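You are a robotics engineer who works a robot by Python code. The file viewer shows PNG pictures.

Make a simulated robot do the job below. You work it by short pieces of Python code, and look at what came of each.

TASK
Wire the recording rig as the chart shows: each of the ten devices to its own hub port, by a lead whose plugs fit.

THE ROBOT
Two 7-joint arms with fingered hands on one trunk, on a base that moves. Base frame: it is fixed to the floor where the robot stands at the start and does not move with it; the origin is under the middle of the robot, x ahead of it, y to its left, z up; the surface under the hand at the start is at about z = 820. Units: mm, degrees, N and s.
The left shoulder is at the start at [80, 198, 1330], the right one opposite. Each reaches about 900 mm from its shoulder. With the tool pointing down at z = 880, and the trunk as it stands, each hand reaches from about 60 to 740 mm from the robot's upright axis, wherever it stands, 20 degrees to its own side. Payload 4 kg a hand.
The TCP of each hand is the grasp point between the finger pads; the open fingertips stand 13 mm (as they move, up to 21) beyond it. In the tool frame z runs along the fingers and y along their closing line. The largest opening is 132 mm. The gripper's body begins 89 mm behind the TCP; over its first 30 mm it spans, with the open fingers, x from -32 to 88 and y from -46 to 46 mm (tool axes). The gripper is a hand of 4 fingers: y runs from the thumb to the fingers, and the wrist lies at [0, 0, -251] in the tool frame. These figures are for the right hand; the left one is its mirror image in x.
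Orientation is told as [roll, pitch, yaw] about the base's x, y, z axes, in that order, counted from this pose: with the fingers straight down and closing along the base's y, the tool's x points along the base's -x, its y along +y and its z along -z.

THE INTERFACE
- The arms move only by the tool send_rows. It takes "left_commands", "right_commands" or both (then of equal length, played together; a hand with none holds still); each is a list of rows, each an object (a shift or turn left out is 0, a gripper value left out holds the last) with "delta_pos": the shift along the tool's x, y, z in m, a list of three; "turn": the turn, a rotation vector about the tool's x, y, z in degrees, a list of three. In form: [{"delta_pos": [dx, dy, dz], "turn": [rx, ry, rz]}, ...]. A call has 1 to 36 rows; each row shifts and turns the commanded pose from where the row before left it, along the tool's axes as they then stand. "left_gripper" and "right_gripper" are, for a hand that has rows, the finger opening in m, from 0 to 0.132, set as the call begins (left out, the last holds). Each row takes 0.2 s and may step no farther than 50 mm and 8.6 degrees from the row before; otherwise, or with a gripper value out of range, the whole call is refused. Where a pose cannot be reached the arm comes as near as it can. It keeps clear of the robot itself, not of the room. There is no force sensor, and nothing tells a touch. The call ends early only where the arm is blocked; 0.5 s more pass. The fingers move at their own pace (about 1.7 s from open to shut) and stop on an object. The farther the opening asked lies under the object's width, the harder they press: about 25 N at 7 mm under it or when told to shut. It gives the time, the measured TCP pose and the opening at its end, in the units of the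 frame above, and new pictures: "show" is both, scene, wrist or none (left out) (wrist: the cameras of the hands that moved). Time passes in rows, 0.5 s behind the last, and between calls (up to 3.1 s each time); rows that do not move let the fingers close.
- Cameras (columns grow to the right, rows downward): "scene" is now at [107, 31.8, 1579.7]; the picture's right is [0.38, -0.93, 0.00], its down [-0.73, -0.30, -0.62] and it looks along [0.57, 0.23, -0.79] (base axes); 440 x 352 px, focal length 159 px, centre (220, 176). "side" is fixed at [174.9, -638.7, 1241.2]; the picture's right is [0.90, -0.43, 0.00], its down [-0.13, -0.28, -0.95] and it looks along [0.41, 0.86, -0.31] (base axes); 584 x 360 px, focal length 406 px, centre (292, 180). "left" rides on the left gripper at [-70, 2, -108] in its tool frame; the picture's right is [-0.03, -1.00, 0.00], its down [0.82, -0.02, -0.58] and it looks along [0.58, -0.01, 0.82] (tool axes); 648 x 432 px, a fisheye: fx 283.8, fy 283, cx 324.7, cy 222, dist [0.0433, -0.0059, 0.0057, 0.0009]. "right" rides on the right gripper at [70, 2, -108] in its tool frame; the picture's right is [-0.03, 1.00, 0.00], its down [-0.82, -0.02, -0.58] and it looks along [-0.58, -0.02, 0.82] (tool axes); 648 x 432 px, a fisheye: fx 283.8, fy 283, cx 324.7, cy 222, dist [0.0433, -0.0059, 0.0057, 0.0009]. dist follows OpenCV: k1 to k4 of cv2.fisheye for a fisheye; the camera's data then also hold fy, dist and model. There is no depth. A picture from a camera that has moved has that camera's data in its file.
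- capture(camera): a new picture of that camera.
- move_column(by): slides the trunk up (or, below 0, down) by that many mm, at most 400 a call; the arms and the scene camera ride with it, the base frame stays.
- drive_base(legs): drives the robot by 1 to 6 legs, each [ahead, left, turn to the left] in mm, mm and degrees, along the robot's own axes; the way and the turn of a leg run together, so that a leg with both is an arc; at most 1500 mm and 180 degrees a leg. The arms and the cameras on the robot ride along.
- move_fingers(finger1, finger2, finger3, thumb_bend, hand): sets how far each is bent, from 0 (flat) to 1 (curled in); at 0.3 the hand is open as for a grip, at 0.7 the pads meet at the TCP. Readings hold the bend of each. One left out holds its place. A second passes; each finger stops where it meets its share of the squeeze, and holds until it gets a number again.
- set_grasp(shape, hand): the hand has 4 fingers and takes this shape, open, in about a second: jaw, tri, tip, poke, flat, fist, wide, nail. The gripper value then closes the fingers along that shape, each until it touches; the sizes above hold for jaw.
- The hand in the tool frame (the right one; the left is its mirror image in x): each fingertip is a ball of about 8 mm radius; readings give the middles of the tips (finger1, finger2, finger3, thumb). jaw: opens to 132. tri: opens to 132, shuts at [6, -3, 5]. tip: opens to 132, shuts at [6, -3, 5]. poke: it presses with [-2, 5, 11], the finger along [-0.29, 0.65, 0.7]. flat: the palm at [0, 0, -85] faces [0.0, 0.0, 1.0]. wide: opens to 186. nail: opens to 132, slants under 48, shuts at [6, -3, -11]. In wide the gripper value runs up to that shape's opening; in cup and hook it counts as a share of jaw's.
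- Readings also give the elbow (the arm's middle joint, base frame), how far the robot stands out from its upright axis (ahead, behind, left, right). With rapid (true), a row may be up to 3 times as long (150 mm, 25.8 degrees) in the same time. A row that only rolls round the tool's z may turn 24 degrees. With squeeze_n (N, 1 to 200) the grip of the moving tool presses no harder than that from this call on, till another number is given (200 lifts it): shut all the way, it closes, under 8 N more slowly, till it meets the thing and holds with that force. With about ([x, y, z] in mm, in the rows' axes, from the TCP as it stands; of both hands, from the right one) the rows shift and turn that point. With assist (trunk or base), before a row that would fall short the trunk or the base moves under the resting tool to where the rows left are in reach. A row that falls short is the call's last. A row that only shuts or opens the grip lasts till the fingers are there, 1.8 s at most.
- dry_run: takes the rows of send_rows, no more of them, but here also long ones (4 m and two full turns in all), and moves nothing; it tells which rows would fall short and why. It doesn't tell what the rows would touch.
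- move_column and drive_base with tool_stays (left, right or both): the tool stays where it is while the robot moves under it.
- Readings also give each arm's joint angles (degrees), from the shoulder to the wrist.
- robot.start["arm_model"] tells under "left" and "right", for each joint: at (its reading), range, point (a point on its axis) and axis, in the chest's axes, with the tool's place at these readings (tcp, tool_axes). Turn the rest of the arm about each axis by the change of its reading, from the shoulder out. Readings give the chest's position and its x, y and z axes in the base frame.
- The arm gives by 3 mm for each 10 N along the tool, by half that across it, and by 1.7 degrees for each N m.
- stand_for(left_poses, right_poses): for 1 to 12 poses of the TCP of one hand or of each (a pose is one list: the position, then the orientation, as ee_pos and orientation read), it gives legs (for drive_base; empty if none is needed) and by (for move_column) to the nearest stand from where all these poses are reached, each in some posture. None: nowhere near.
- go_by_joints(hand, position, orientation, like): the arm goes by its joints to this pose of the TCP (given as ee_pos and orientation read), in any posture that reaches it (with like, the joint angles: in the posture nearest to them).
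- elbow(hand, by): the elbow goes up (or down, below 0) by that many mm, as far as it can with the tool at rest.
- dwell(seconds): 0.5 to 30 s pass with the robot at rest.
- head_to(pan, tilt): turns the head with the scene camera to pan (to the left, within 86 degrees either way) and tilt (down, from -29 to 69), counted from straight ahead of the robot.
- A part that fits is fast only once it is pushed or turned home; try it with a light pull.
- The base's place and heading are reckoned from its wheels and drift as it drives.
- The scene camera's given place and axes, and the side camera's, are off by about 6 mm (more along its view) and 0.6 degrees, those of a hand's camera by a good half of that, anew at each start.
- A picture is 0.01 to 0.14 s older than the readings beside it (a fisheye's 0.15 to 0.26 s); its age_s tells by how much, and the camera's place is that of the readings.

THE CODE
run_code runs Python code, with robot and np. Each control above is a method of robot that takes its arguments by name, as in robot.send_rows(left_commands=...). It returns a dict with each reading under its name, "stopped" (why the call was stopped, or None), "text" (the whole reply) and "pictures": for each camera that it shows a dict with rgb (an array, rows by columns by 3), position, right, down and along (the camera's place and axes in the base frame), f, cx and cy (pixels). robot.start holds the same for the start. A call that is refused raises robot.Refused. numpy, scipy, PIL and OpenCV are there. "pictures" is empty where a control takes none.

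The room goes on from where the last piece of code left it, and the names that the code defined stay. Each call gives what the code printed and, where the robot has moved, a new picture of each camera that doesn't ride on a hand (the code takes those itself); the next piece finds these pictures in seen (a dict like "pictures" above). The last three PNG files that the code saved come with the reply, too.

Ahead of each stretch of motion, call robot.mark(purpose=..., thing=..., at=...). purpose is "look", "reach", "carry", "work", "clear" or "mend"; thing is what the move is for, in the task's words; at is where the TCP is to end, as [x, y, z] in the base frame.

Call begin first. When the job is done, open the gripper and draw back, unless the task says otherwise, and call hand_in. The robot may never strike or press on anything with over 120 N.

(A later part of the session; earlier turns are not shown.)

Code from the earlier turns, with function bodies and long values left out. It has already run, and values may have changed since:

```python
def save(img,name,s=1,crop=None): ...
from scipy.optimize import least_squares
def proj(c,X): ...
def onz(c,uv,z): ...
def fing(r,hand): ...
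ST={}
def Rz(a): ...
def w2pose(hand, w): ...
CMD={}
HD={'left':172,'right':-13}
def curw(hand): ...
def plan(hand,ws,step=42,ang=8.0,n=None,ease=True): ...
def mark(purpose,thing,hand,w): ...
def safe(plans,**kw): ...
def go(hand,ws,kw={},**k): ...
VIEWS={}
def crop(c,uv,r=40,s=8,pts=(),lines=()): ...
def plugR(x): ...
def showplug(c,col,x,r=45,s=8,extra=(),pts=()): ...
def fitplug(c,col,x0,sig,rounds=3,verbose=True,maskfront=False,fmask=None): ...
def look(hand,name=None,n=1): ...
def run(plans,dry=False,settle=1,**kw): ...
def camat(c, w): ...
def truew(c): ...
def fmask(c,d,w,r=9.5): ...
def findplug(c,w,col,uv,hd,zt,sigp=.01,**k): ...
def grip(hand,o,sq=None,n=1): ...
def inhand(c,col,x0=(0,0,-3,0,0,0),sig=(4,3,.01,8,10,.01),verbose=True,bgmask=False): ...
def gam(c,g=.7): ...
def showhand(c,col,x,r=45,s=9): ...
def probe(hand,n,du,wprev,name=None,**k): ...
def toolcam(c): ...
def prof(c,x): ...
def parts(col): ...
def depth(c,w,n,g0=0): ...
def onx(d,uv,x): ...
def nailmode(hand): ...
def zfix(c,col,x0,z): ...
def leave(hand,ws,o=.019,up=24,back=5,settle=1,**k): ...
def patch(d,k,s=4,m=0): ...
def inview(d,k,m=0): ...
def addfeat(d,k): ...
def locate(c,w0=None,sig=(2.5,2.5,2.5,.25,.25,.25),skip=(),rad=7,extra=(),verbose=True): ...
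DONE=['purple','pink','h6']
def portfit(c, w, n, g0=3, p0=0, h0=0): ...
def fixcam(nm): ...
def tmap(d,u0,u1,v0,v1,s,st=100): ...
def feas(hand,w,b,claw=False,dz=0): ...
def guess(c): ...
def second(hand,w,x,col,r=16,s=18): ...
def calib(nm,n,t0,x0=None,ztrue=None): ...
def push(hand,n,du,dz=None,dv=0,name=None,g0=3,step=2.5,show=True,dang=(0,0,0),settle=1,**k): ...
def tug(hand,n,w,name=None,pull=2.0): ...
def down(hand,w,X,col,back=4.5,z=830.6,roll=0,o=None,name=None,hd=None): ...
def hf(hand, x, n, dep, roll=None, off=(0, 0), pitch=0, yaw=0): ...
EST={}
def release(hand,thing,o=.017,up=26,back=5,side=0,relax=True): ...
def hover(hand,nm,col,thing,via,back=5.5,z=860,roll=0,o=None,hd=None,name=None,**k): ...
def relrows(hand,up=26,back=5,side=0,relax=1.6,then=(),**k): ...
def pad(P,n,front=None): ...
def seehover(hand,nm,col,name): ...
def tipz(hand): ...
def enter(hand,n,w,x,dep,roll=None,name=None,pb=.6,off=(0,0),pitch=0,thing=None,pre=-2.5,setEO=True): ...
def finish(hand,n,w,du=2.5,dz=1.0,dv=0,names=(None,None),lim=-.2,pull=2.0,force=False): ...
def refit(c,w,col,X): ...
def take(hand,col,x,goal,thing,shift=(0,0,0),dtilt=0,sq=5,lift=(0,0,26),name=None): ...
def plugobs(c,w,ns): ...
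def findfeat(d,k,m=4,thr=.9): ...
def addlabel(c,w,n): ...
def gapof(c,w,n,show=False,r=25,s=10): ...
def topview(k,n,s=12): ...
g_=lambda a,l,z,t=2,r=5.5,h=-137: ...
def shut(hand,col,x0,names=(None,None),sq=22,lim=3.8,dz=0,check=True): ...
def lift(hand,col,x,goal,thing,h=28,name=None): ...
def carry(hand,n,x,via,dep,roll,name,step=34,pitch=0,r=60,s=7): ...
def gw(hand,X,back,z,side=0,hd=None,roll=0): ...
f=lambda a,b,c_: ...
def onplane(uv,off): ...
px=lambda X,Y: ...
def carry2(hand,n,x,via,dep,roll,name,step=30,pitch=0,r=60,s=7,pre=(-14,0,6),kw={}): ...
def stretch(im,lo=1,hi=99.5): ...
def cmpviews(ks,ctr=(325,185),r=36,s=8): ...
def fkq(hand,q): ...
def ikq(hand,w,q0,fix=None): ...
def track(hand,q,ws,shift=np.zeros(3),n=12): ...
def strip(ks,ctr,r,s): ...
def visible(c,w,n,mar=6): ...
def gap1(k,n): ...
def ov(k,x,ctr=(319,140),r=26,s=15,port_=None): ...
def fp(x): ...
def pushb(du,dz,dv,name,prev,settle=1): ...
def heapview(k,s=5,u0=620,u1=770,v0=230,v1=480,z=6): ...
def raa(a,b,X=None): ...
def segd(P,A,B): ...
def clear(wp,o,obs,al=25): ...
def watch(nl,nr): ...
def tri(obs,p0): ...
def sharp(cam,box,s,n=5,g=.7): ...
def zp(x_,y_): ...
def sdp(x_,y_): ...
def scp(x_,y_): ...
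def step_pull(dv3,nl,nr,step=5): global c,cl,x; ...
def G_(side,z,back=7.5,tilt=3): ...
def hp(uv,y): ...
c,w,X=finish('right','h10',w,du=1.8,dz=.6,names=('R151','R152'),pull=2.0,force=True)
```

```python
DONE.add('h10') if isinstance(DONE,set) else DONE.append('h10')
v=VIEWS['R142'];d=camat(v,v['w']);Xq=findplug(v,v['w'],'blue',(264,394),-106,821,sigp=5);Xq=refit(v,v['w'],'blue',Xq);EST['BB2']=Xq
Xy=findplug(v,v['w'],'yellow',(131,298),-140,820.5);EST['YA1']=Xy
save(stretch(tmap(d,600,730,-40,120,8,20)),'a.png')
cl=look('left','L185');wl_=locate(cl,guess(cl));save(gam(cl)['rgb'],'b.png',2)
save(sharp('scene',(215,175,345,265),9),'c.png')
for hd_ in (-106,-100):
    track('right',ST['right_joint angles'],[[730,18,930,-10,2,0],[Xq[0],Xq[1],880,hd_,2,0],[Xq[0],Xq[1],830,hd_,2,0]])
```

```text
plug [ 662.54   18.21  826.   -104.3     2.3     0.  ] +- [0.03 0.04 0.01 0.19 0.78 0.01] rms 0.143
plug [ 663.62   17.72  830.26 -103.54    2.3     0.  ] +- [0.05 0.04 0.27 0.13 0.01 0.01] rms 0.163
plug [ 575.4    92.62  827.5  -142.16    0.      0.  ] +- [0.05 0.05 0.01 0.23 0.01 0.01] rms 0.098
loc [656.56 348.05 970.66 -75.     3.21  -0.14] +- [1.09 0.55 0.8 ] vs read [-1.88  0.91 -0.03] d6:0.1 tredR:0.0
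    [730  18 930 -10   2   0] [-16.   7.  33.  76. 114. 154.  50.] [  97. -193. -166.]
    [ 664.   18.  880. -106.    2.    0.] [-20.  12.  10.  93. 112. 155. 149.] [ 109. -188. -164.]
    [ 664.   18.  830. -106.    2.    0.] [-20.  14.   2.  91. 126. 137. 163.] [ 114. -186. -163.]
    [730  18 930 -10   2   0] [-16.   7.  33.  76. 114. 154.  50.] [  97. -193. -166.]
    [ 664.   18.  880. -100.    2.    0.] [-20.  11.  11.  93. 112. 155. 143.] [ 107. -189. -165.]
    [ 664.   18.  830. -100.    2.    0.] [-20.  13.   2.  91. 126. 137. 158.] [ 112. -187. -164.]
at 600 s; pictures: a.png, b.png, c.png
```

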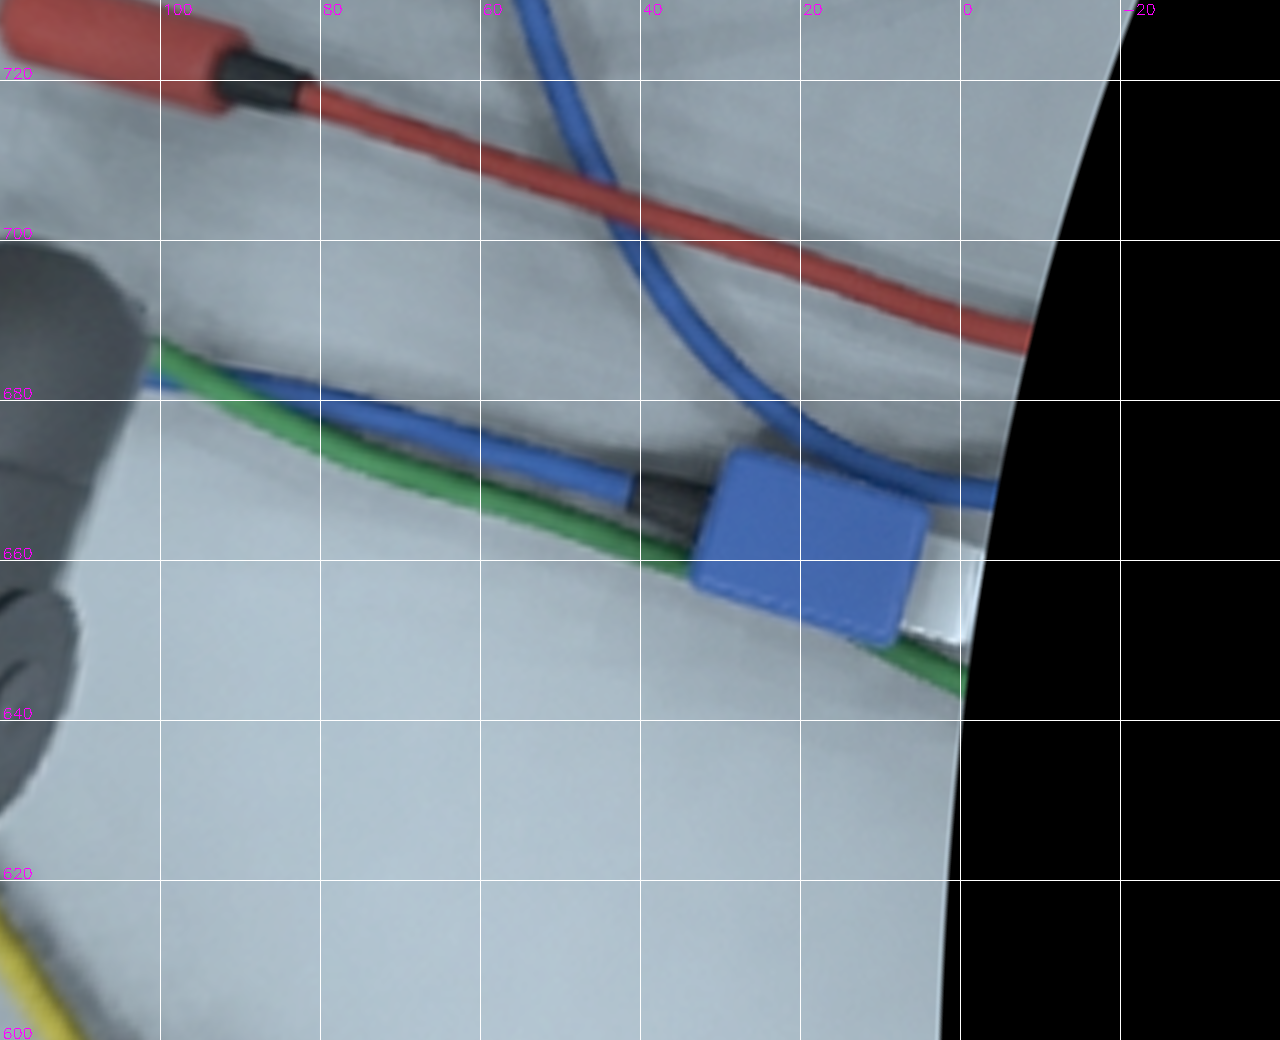

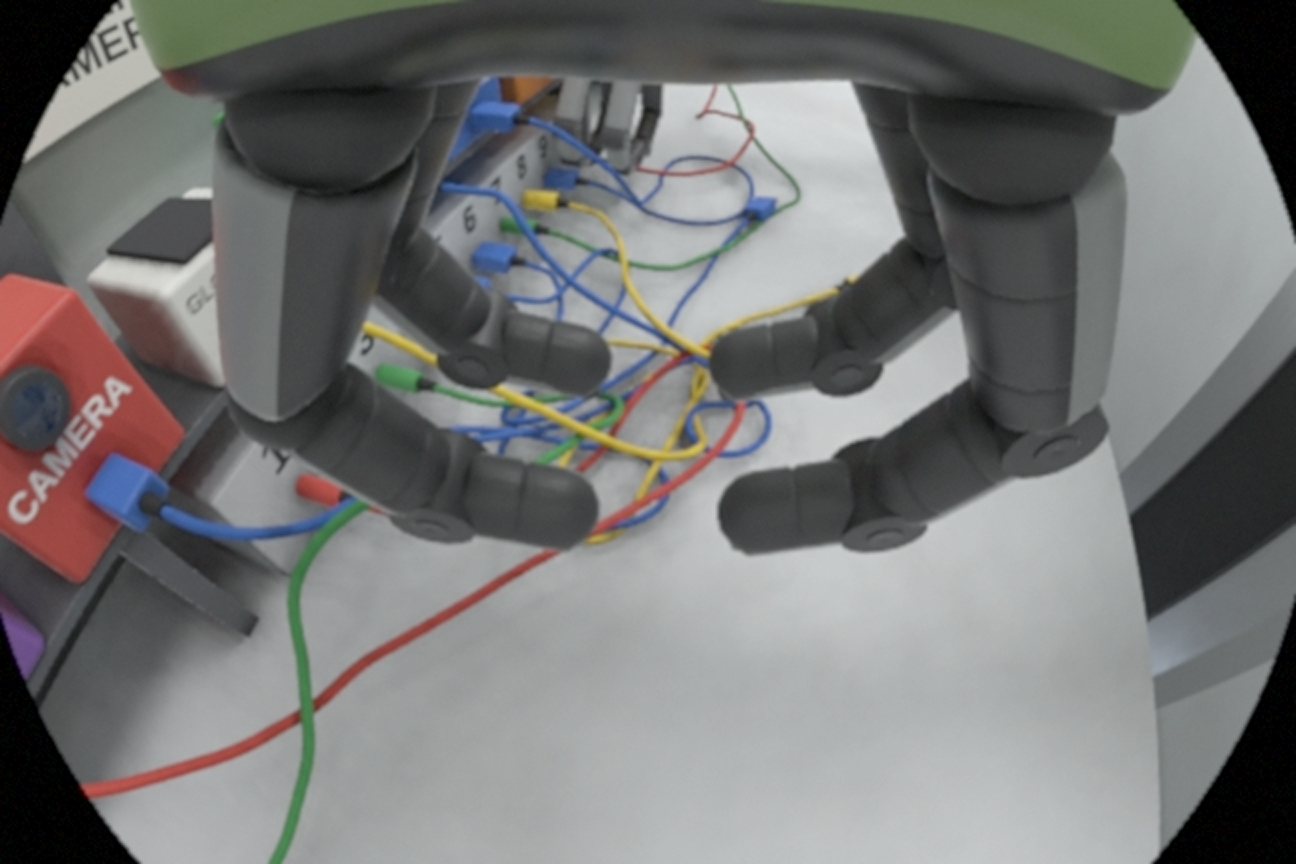

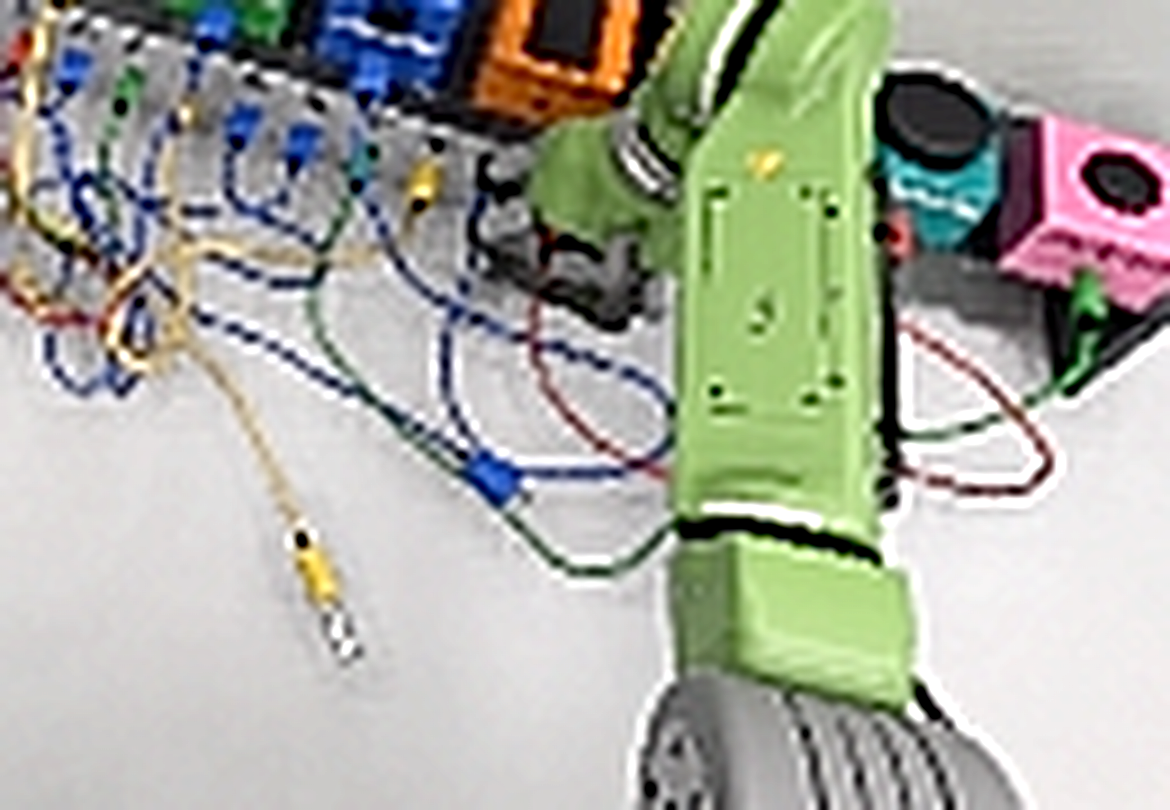

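```python
eo=np.r_[3,5,-1.5,0,0,0];Xq[:4]=[663,18,827.5,-104]
gh=gw('right',Xq,22,872,hd=-102,roll=-4);gh[4]=-3
mark('clear','red lead in hub port 10','right',[775,14,900,0,4,6])
P=relrows('right',up=27,back=6,relax=1.9,then=[[768,12,905,-6,4,6],[715,22,918,-48,1,1],gh-eo+[6,0,22,10,0,0],gh-eo],step=26)
track('right',ST['right_joint angles'],[[715,22,918,-48,1,1],gh]);print(run({'right':P},dry=True))
run({'right':P[:8]},right_gripper=.018,settle=0)
mark('reach','blue USB lead for the yellow camera','right',gh)
safe({'right':P[8:]},settle=2,right_gripper=.025)
c=look('right','R153');w=locate(c,guess(c))
Xq=findplug(c,w,'blue',Xq[:3],Xq[3],822.5,sigp=5);d=camat(c,w);Xq2=fitplug(d,'blue',Xq,[5,5,3,20,8,15],fmask=fmask(c,d,w))
save(gam(c)['rgb'],'a.png',2);save(showplug(gam(d),'blue',Xq2,60,6),'b.png')
```

```text
[715  22 918 -48   1   1] [-18.   9.  27.  81. 114. 154.  90.] [ 102. -191. -166.]
    [ 668.   39.  872. -102.   -3.   -4.] [-19.  13.  10.  89. 122. 151. 150.] [ 114. -187. -163.]
every row is in reach
right t 602.1 w [764.75  14.77 905.71  -7.78   3.82   5.79] err [ 0.85  2.24 -0.64 -0.2  -0.02  0.18] q [-12  14  21  78 132 138  59]
right t 605.3 w [ 665.32   37.81  874.29 -102.35   -3.11   -3.89] err [ 0.    3.47  0.79 -0.35 -0.11  0.11] q [-18  15   4  94 120 154 148]
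no landmarks
plug [ 664.66   20.85  827.5  -107.99   -1.07   -0.  ] +- [0.04 0.05 0.01 0.15 0.32 0.01] rms 0.183
plug [ 669.24   32.61  843.71 -106.18  -10.02  -15.72] +- [0.08 0.25 0.34 0.12 0.3  0.51] rms 0.163
at 605 s; pictures: scene, side, a.png, b.png
```

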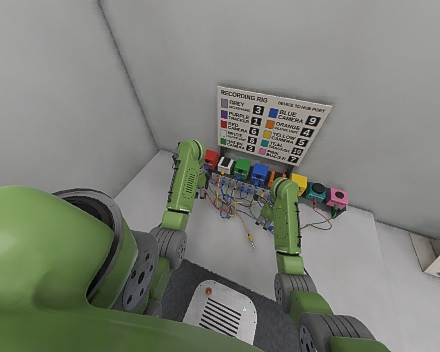

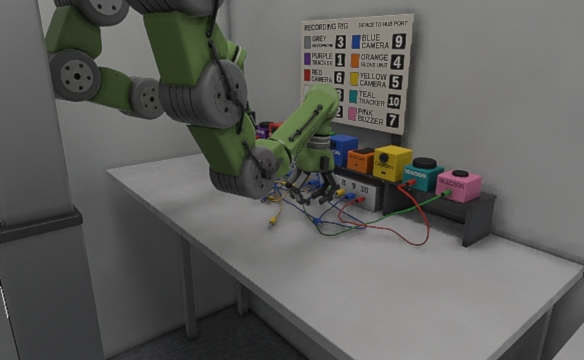

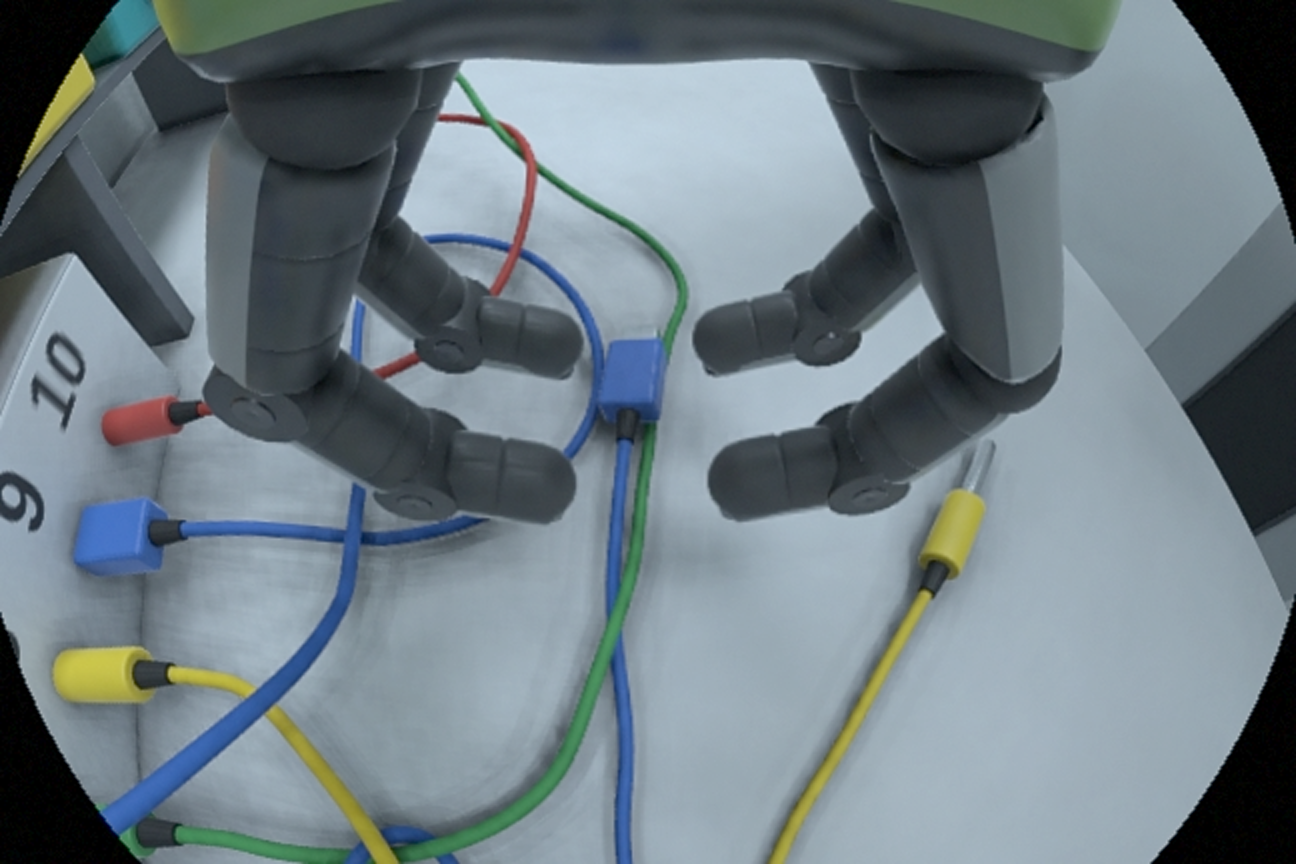

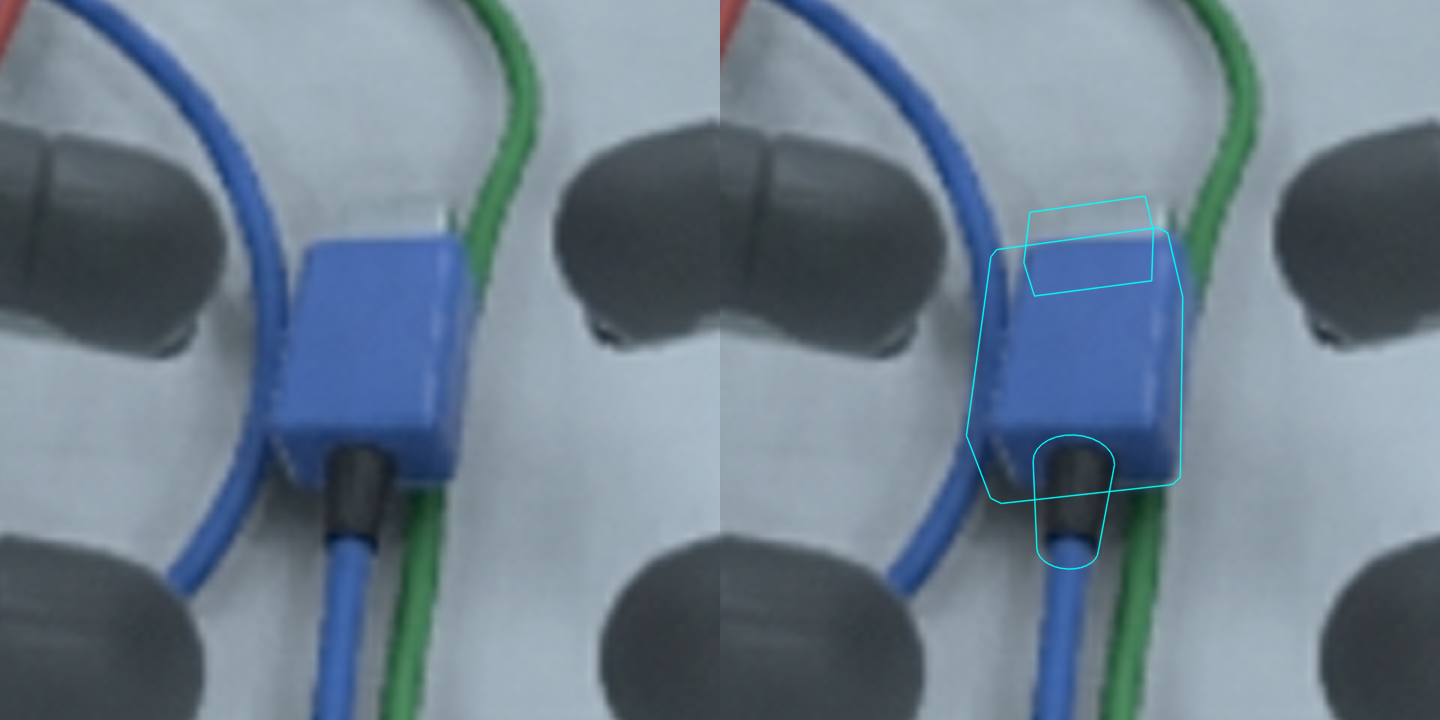

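```python
ctr=proj(d,Xq2[:3])[0];x0,y0=int(ctr[0])-60,int(ctr[1])-60
cp=lambda a,b:(x0+a/6-.5+.5,y0+b/6-.5+.5)
U=np.array([cp(308,243),cp(452,236),cp(437,426),cp(272,429),cp(297,488),cp(456,483),cp(350,540)])
M=np.array([[12.6,8.4,4.7],[12.6,-8.4,4.7],[-12.6,-8.4,4.7],[-12.6,8.4,4.7],[-12.7,8.4,-4.7],[-12.7,-8.4,-4.7],[-23,0,1.5]])
sol=least_squares(lambda X:np.r_[(proj(d,M@plugR(X).T+X[:3])-U).ravel()/.4,(X[2]-826)/1.5],[664,20,826,-106,0,-12]);Xq=sol.x;print(Xq,np.abs(sol.fun).max(),w)
R_=Rz(Xq[3])
for q in [(300,185),(298,200),(292,215),(285,227),(245,259),(215,267),(185,269)]:
    print(q,[((onz(d,q,z)[0]-Xq[:3])@R_)[:2].round(0).tolist() for z in (822,830)])
for q in [(335,172),(324,220),(319,260),(311,300)]: print('green',((onz(d,q,822)[0]-Xq[:3])@R_)[:2].round(0))
save(showplug(gam(d),'blue',Xq,45,8),'a.png')
```

```text
[ 664.11   21.13  827.46 -108.99   -0.45  -15.53] 2.0805084669967044 [ 670.63   40.82  871.27 -102.15   -3.03   -3.97]
(300, 185) [[6.0, 12.0], [0.0, 11.0]]
(298, 200) [[-6.0, 11.0], [-11.0, 10.0]]
(292, 215) [[-17.0, 13.0], [-22.0, 12.0]]
(285, 227) [[-26.0, 16.0], [-31.0, 15.0]]
(245, 259) [[-50.0, 36.0], [-53.0, 34.0]]
(215, 267) [[-58.0, 52.0], [-60.0, 49.0]]
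(185, 269) [[-62.0, 70.0], [-65.0, 66.0]]
green [ 21. -11.]
green [-18.  -7.]
green [-45.  -6.]
green [-69.  -4.]
at 605 s; pictures: a.png
```

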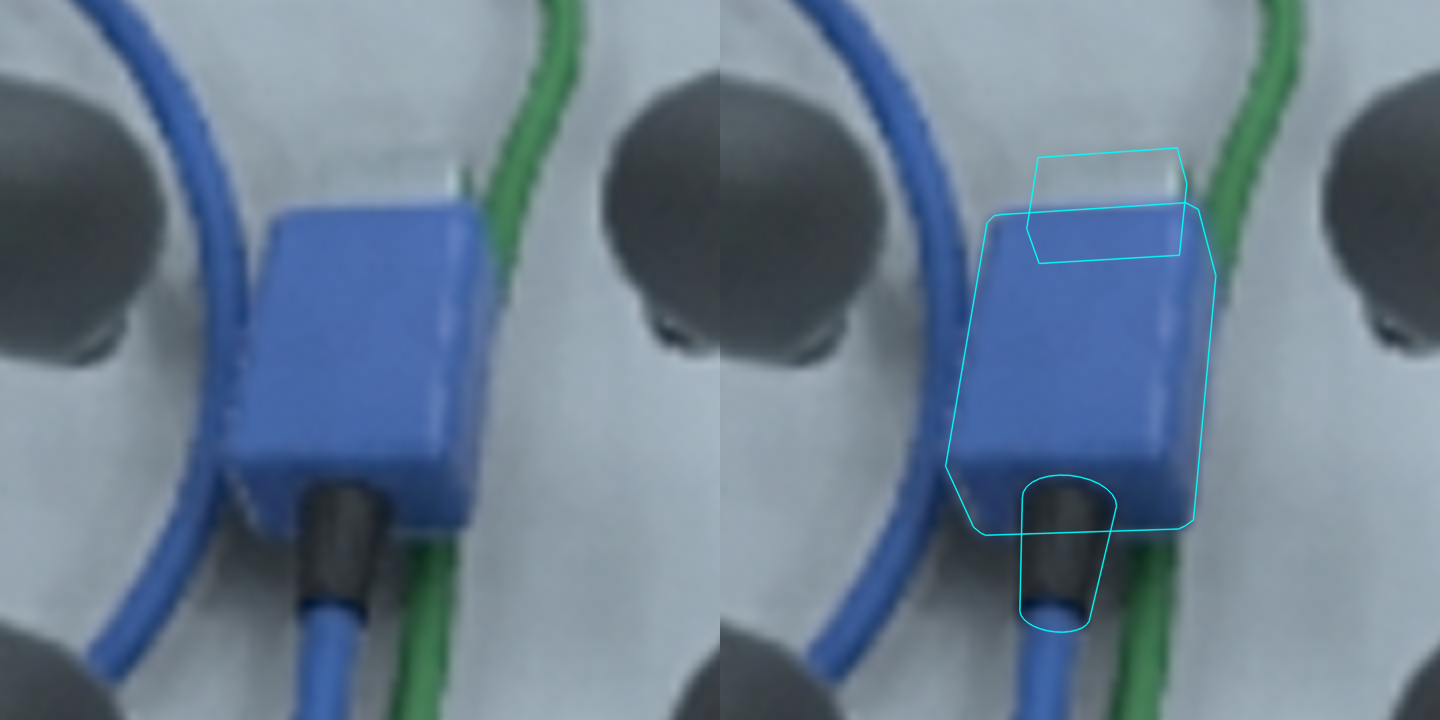

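```python
def GQ(back,side,z,roll=-10,hd=-106.5,tilt=-3):
    g=gw('right',Xq,back,z,side=side,hd=hd,roll=roll);g[4]=tilt;return g
e_=w-curw('right');e_[1]-=1.5;e_[3:]=0;print(e_)
path=[GQ(46,-9,850,-8),GQ(48,-10,835.3)]
P1=plan('right',[p-e_ for p in path],step=13)
old=CMD['right'],HD['right'];CMD['right']=w2pose('right',P1[-1]);HD['right']=P1[-1][3]
P2=plan('right',[GQ(30,-1,834.8)-e_,GQ(7,1,834.8)-e_],step=8);CMD['right'],HD['right']=old
P=np.vstack([P1,P2]);track('right',ST['right_joint angles'],[p for p in path]+[GQ(7,0,834)]);print(run({'right':P},dry=True))
safe({'right':P},settle=2,right_gripper=.034)
c=look('right','R154');w=guess(c);tipz('right');fing(ST,'right')
save(crop(gam(c),(320,210),130,6),'a.png')
```

```text
[ 5.31  4.98 -2.23  0.    0.    0.  ]
    [ 671.   68.  850. -106.   -3.   -8.] [-20.  22.  -1.  86. 130. 144. 163.] [ 137. -177. -155.]
    [ 670.   70.  835. -106.   -3.  -10.] [-20.  24.  -3.  82. 134. 141. 165.] [ 142. -176. -153.]
    [ 666.   28.  834. -106.   -3.  -10.] [-15.  21.  -2.  86. 131. 145. 157.] [ 134. -184. -157.]
every row is in reach
right t 608.6 w [ 665.66   25.28  836.02 -106.02   -3.25   -9.58] err [ 3.64  2.84 -1.01  0.48 -0.25  0.42] q [-15  19  -1  88 130 146 156]
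tip z [834.1, 830.4, 840.0, 841.6]
right nail 34.7 [0.64, 0.63, 0.64, 0.5] [[18.3, 25.4, -11.3], [-17.9, 25.5, -9.6], [-17.9, -25.4, -10.7], [19.3, -25.0, -10.3]] None
at 609 s; pictures: scene, side, a.png
```

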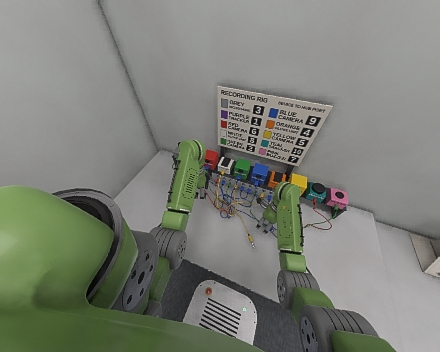

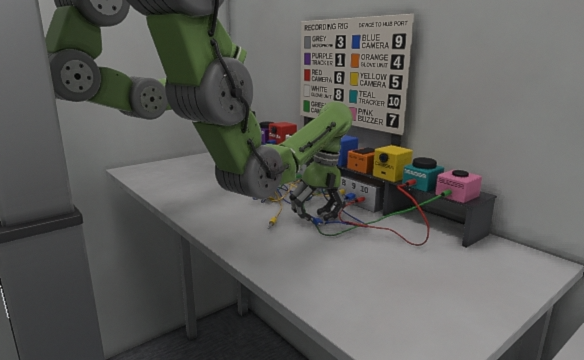

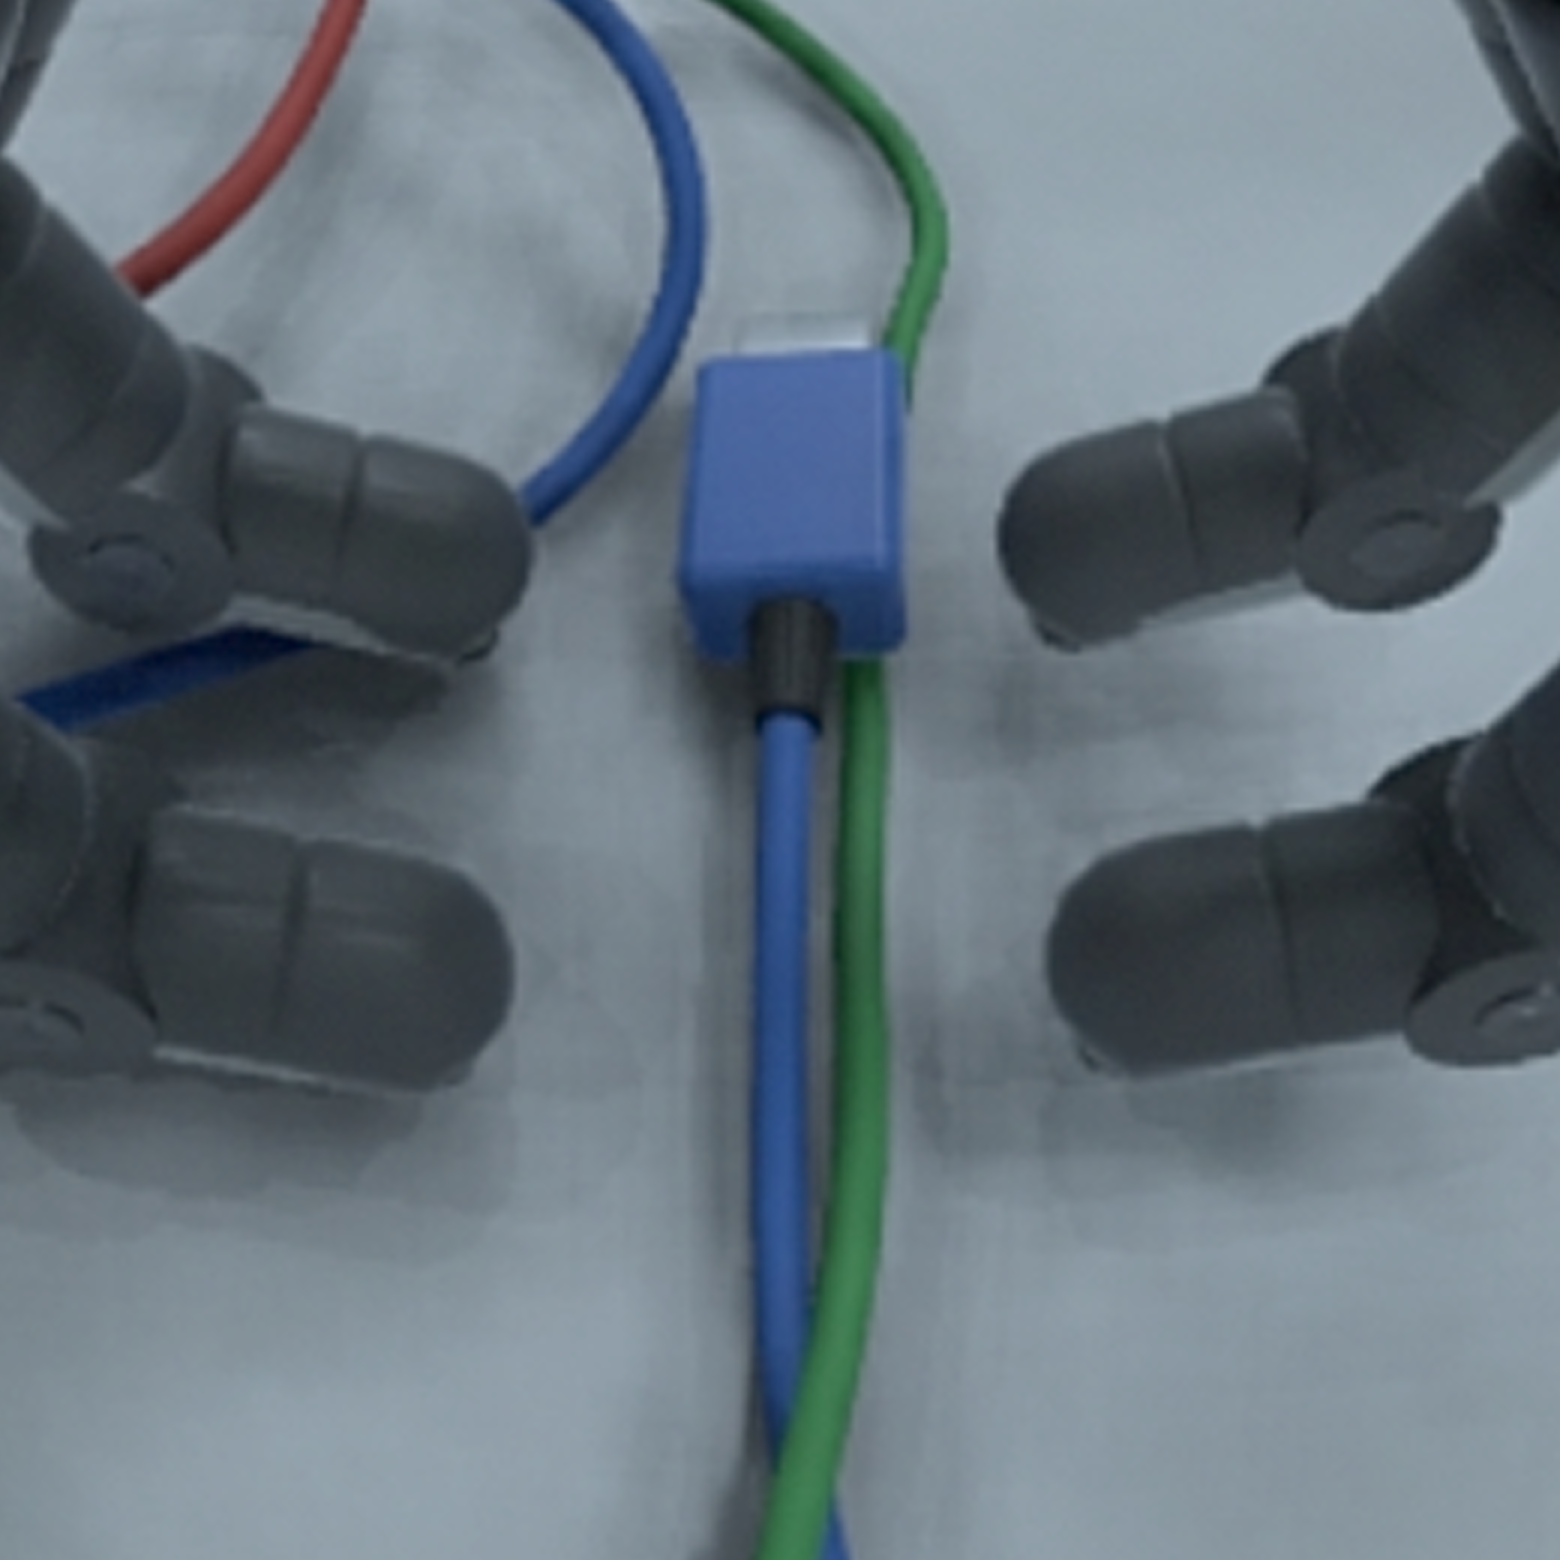

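```python
x=inhand(c,'blue',(8,-2,-7,-2,5,-5),sig=(4,3,2,8,5,5))
w0=curw('right');Rh=Rz(w0[3])
go('right',[f(x[0]-7,x[1]*.9,-1.8)],step=1.5,kw=dict(settle=1,right_gripper=.023))
c=look('right','R155');tipz('right');fing(ST,'right')
x=inhand(c,'blue',(7,0,-5,-2,5,-5),sig=(4,3,2,8,5,5));save(showhand(c,'blue',x,65,6),'a.png')
```

```text
inhand [11.55 -2.66 -6.45 -3.28  6.58 -5.83] gap 34.8 tips y 171.8 ctr y 163.0 cord -1 rms 0.05
right t 610.7 w [ 660.06   20.34  834.28 -106.39   -3.35   -9.88] err [ 1.63  1.58 -0.95  0.11 -0.35  0.12] q [-14  18  -1  88 129 147 155]
tip z [831.7, 830.2, 837.8, 839.0]
right nail 23.0 [0.68, 0.68, 0.68, 0.53] [[18.4, 20.6, -9.8], [-18.0, 20.2, -10.4], [-18.7, -20.2, -11.1], [19.1, -18.7, -10.4]] None
inhand [ 3.77  1.47 -3.65 -1.53  5.33 -5.83] gap 24.7 tips y 170.1 ctr y 169.9 cord -3 rms 0.103
at 611 s; pictures: scene, side, a.png
```

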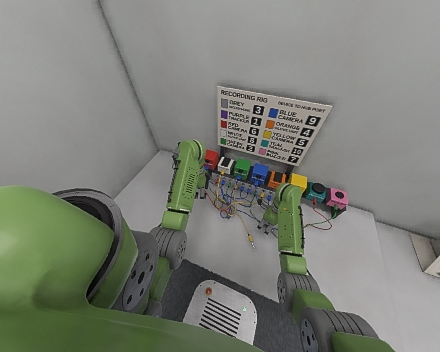

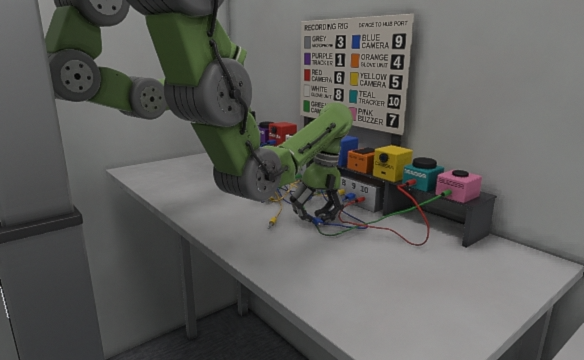

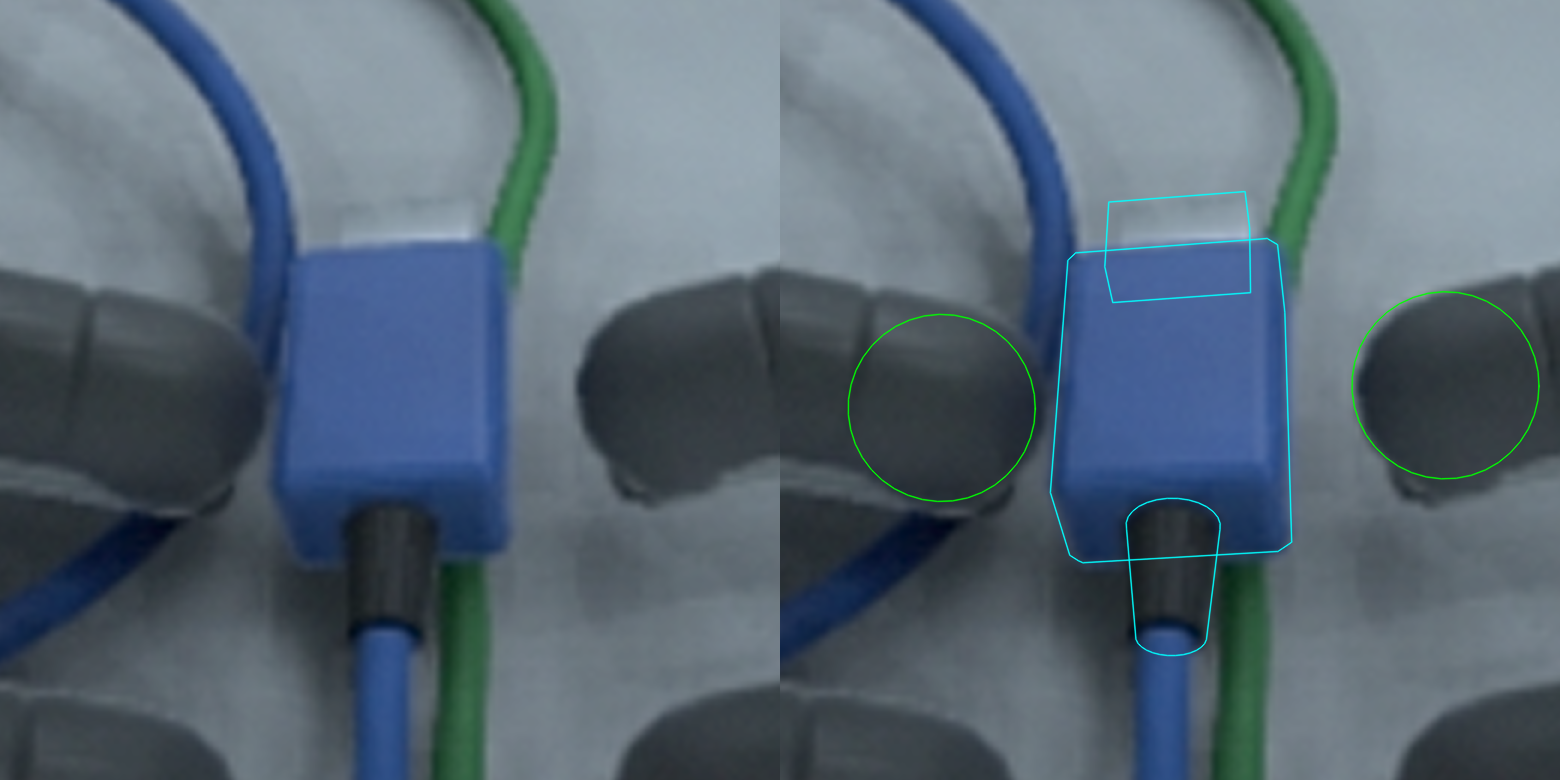

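```python
grip('right',0,16)
c,x=lift('right','blue',np.array([5.5,0,-4,-1.5,5,-5]),'yellow','blue USB lead to the yellow camera',h=30,name='R156')
save(gam(c)['rgb'],'b.png',1.8)
```

```text
right t 612.9 w [ 659.96   20.36  834.28 -106.39   -3.35   -9.88] err [ 1.53  1.61 -0.95  0.11 -0.35  0.12] q [-14  18  -1  88 129 147 155]
right nail 0.0 [0.75, 0.71, 0.7, 0.64] [[17.5, 6.4, -7.3], [-17.6, 16.2, -11.1], [-19.1, -16.8, -10.8], [19.3, -6.0, -7.9]] None
right t 614.4 w [ 660.71   21.32  864.08 -106.39   -3.35   -9.88] err [ 2.28  2.56 -1.15  0.11 -0.35  0.12] q [-14  16   5  90 119 159 145]
inhand [ 4.4  -1.09 -3.05 -1.99  8.54 -0.78] gap 15.1 tips y 167.4 ctr y 168.0 cord 5 rms 0.087
right nail 0.3 [0.76, 0.72, 0.72, 0.82] [[18.1, 3.7, -9.2], [-18.3, 13.8, -12.2], [-18.1, -15.1, -10.8], [18.6, -5.2, -9.8]] None
at 614 s; pictures: scene, side, a.png, b.png
```

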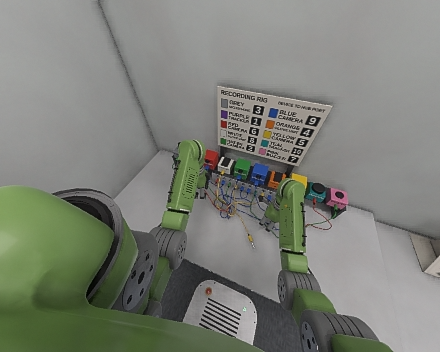

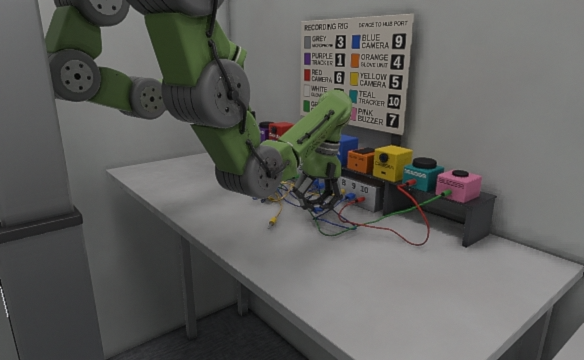

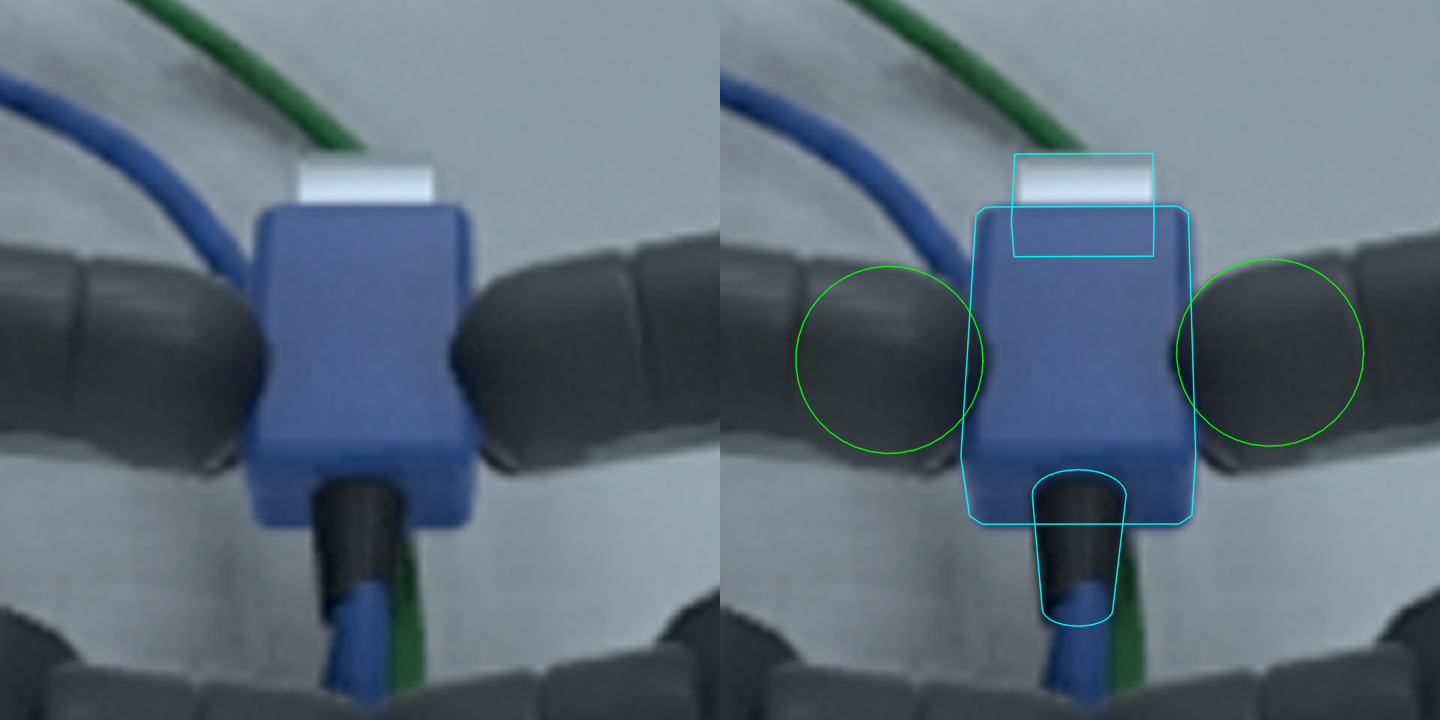

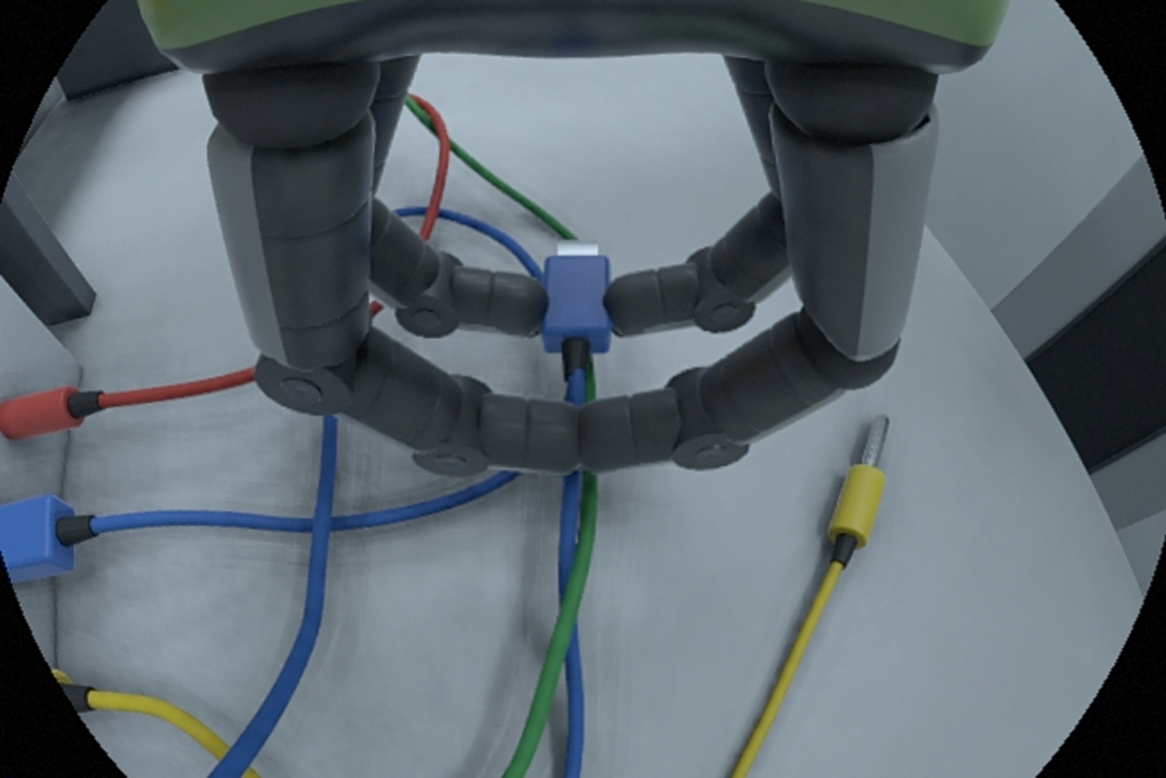

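```python
go('right',[[668,5,895,-104,-4,-5],[700,-35,935,-85,-5,0]],step=16,kw=dict(settle=1,squeeze_n=200,right_gripper=0))
c=look('right','R157');x=inhand(c,'blue',x,sig=(4,3,2,8,5,5));save(gam(c)['rgb'],'a.png',1.8)
save(sharp('side',(235,120,440,260),7),'b.png');save(sharp('left',(170,30,440,300),4.5),'c.png')
```

```text
right t 616.4 w [700.91 -34.97 933.39 -85.18  -5.3    0.2 ] err [ 0.91  0.03 -1.61 -0.18 -0.3   0.2 ] q [ -8   4  35  80 111 165 111]
inhand [ 5.95 -0.91 -4.56 -1.01 12.47  0.28] gap 14.8 tips y 167.3 ctr y 168.0 cord 0 rms 0.053
at 617 s; pictures: scene, side, a.png, b.png, c.png
```

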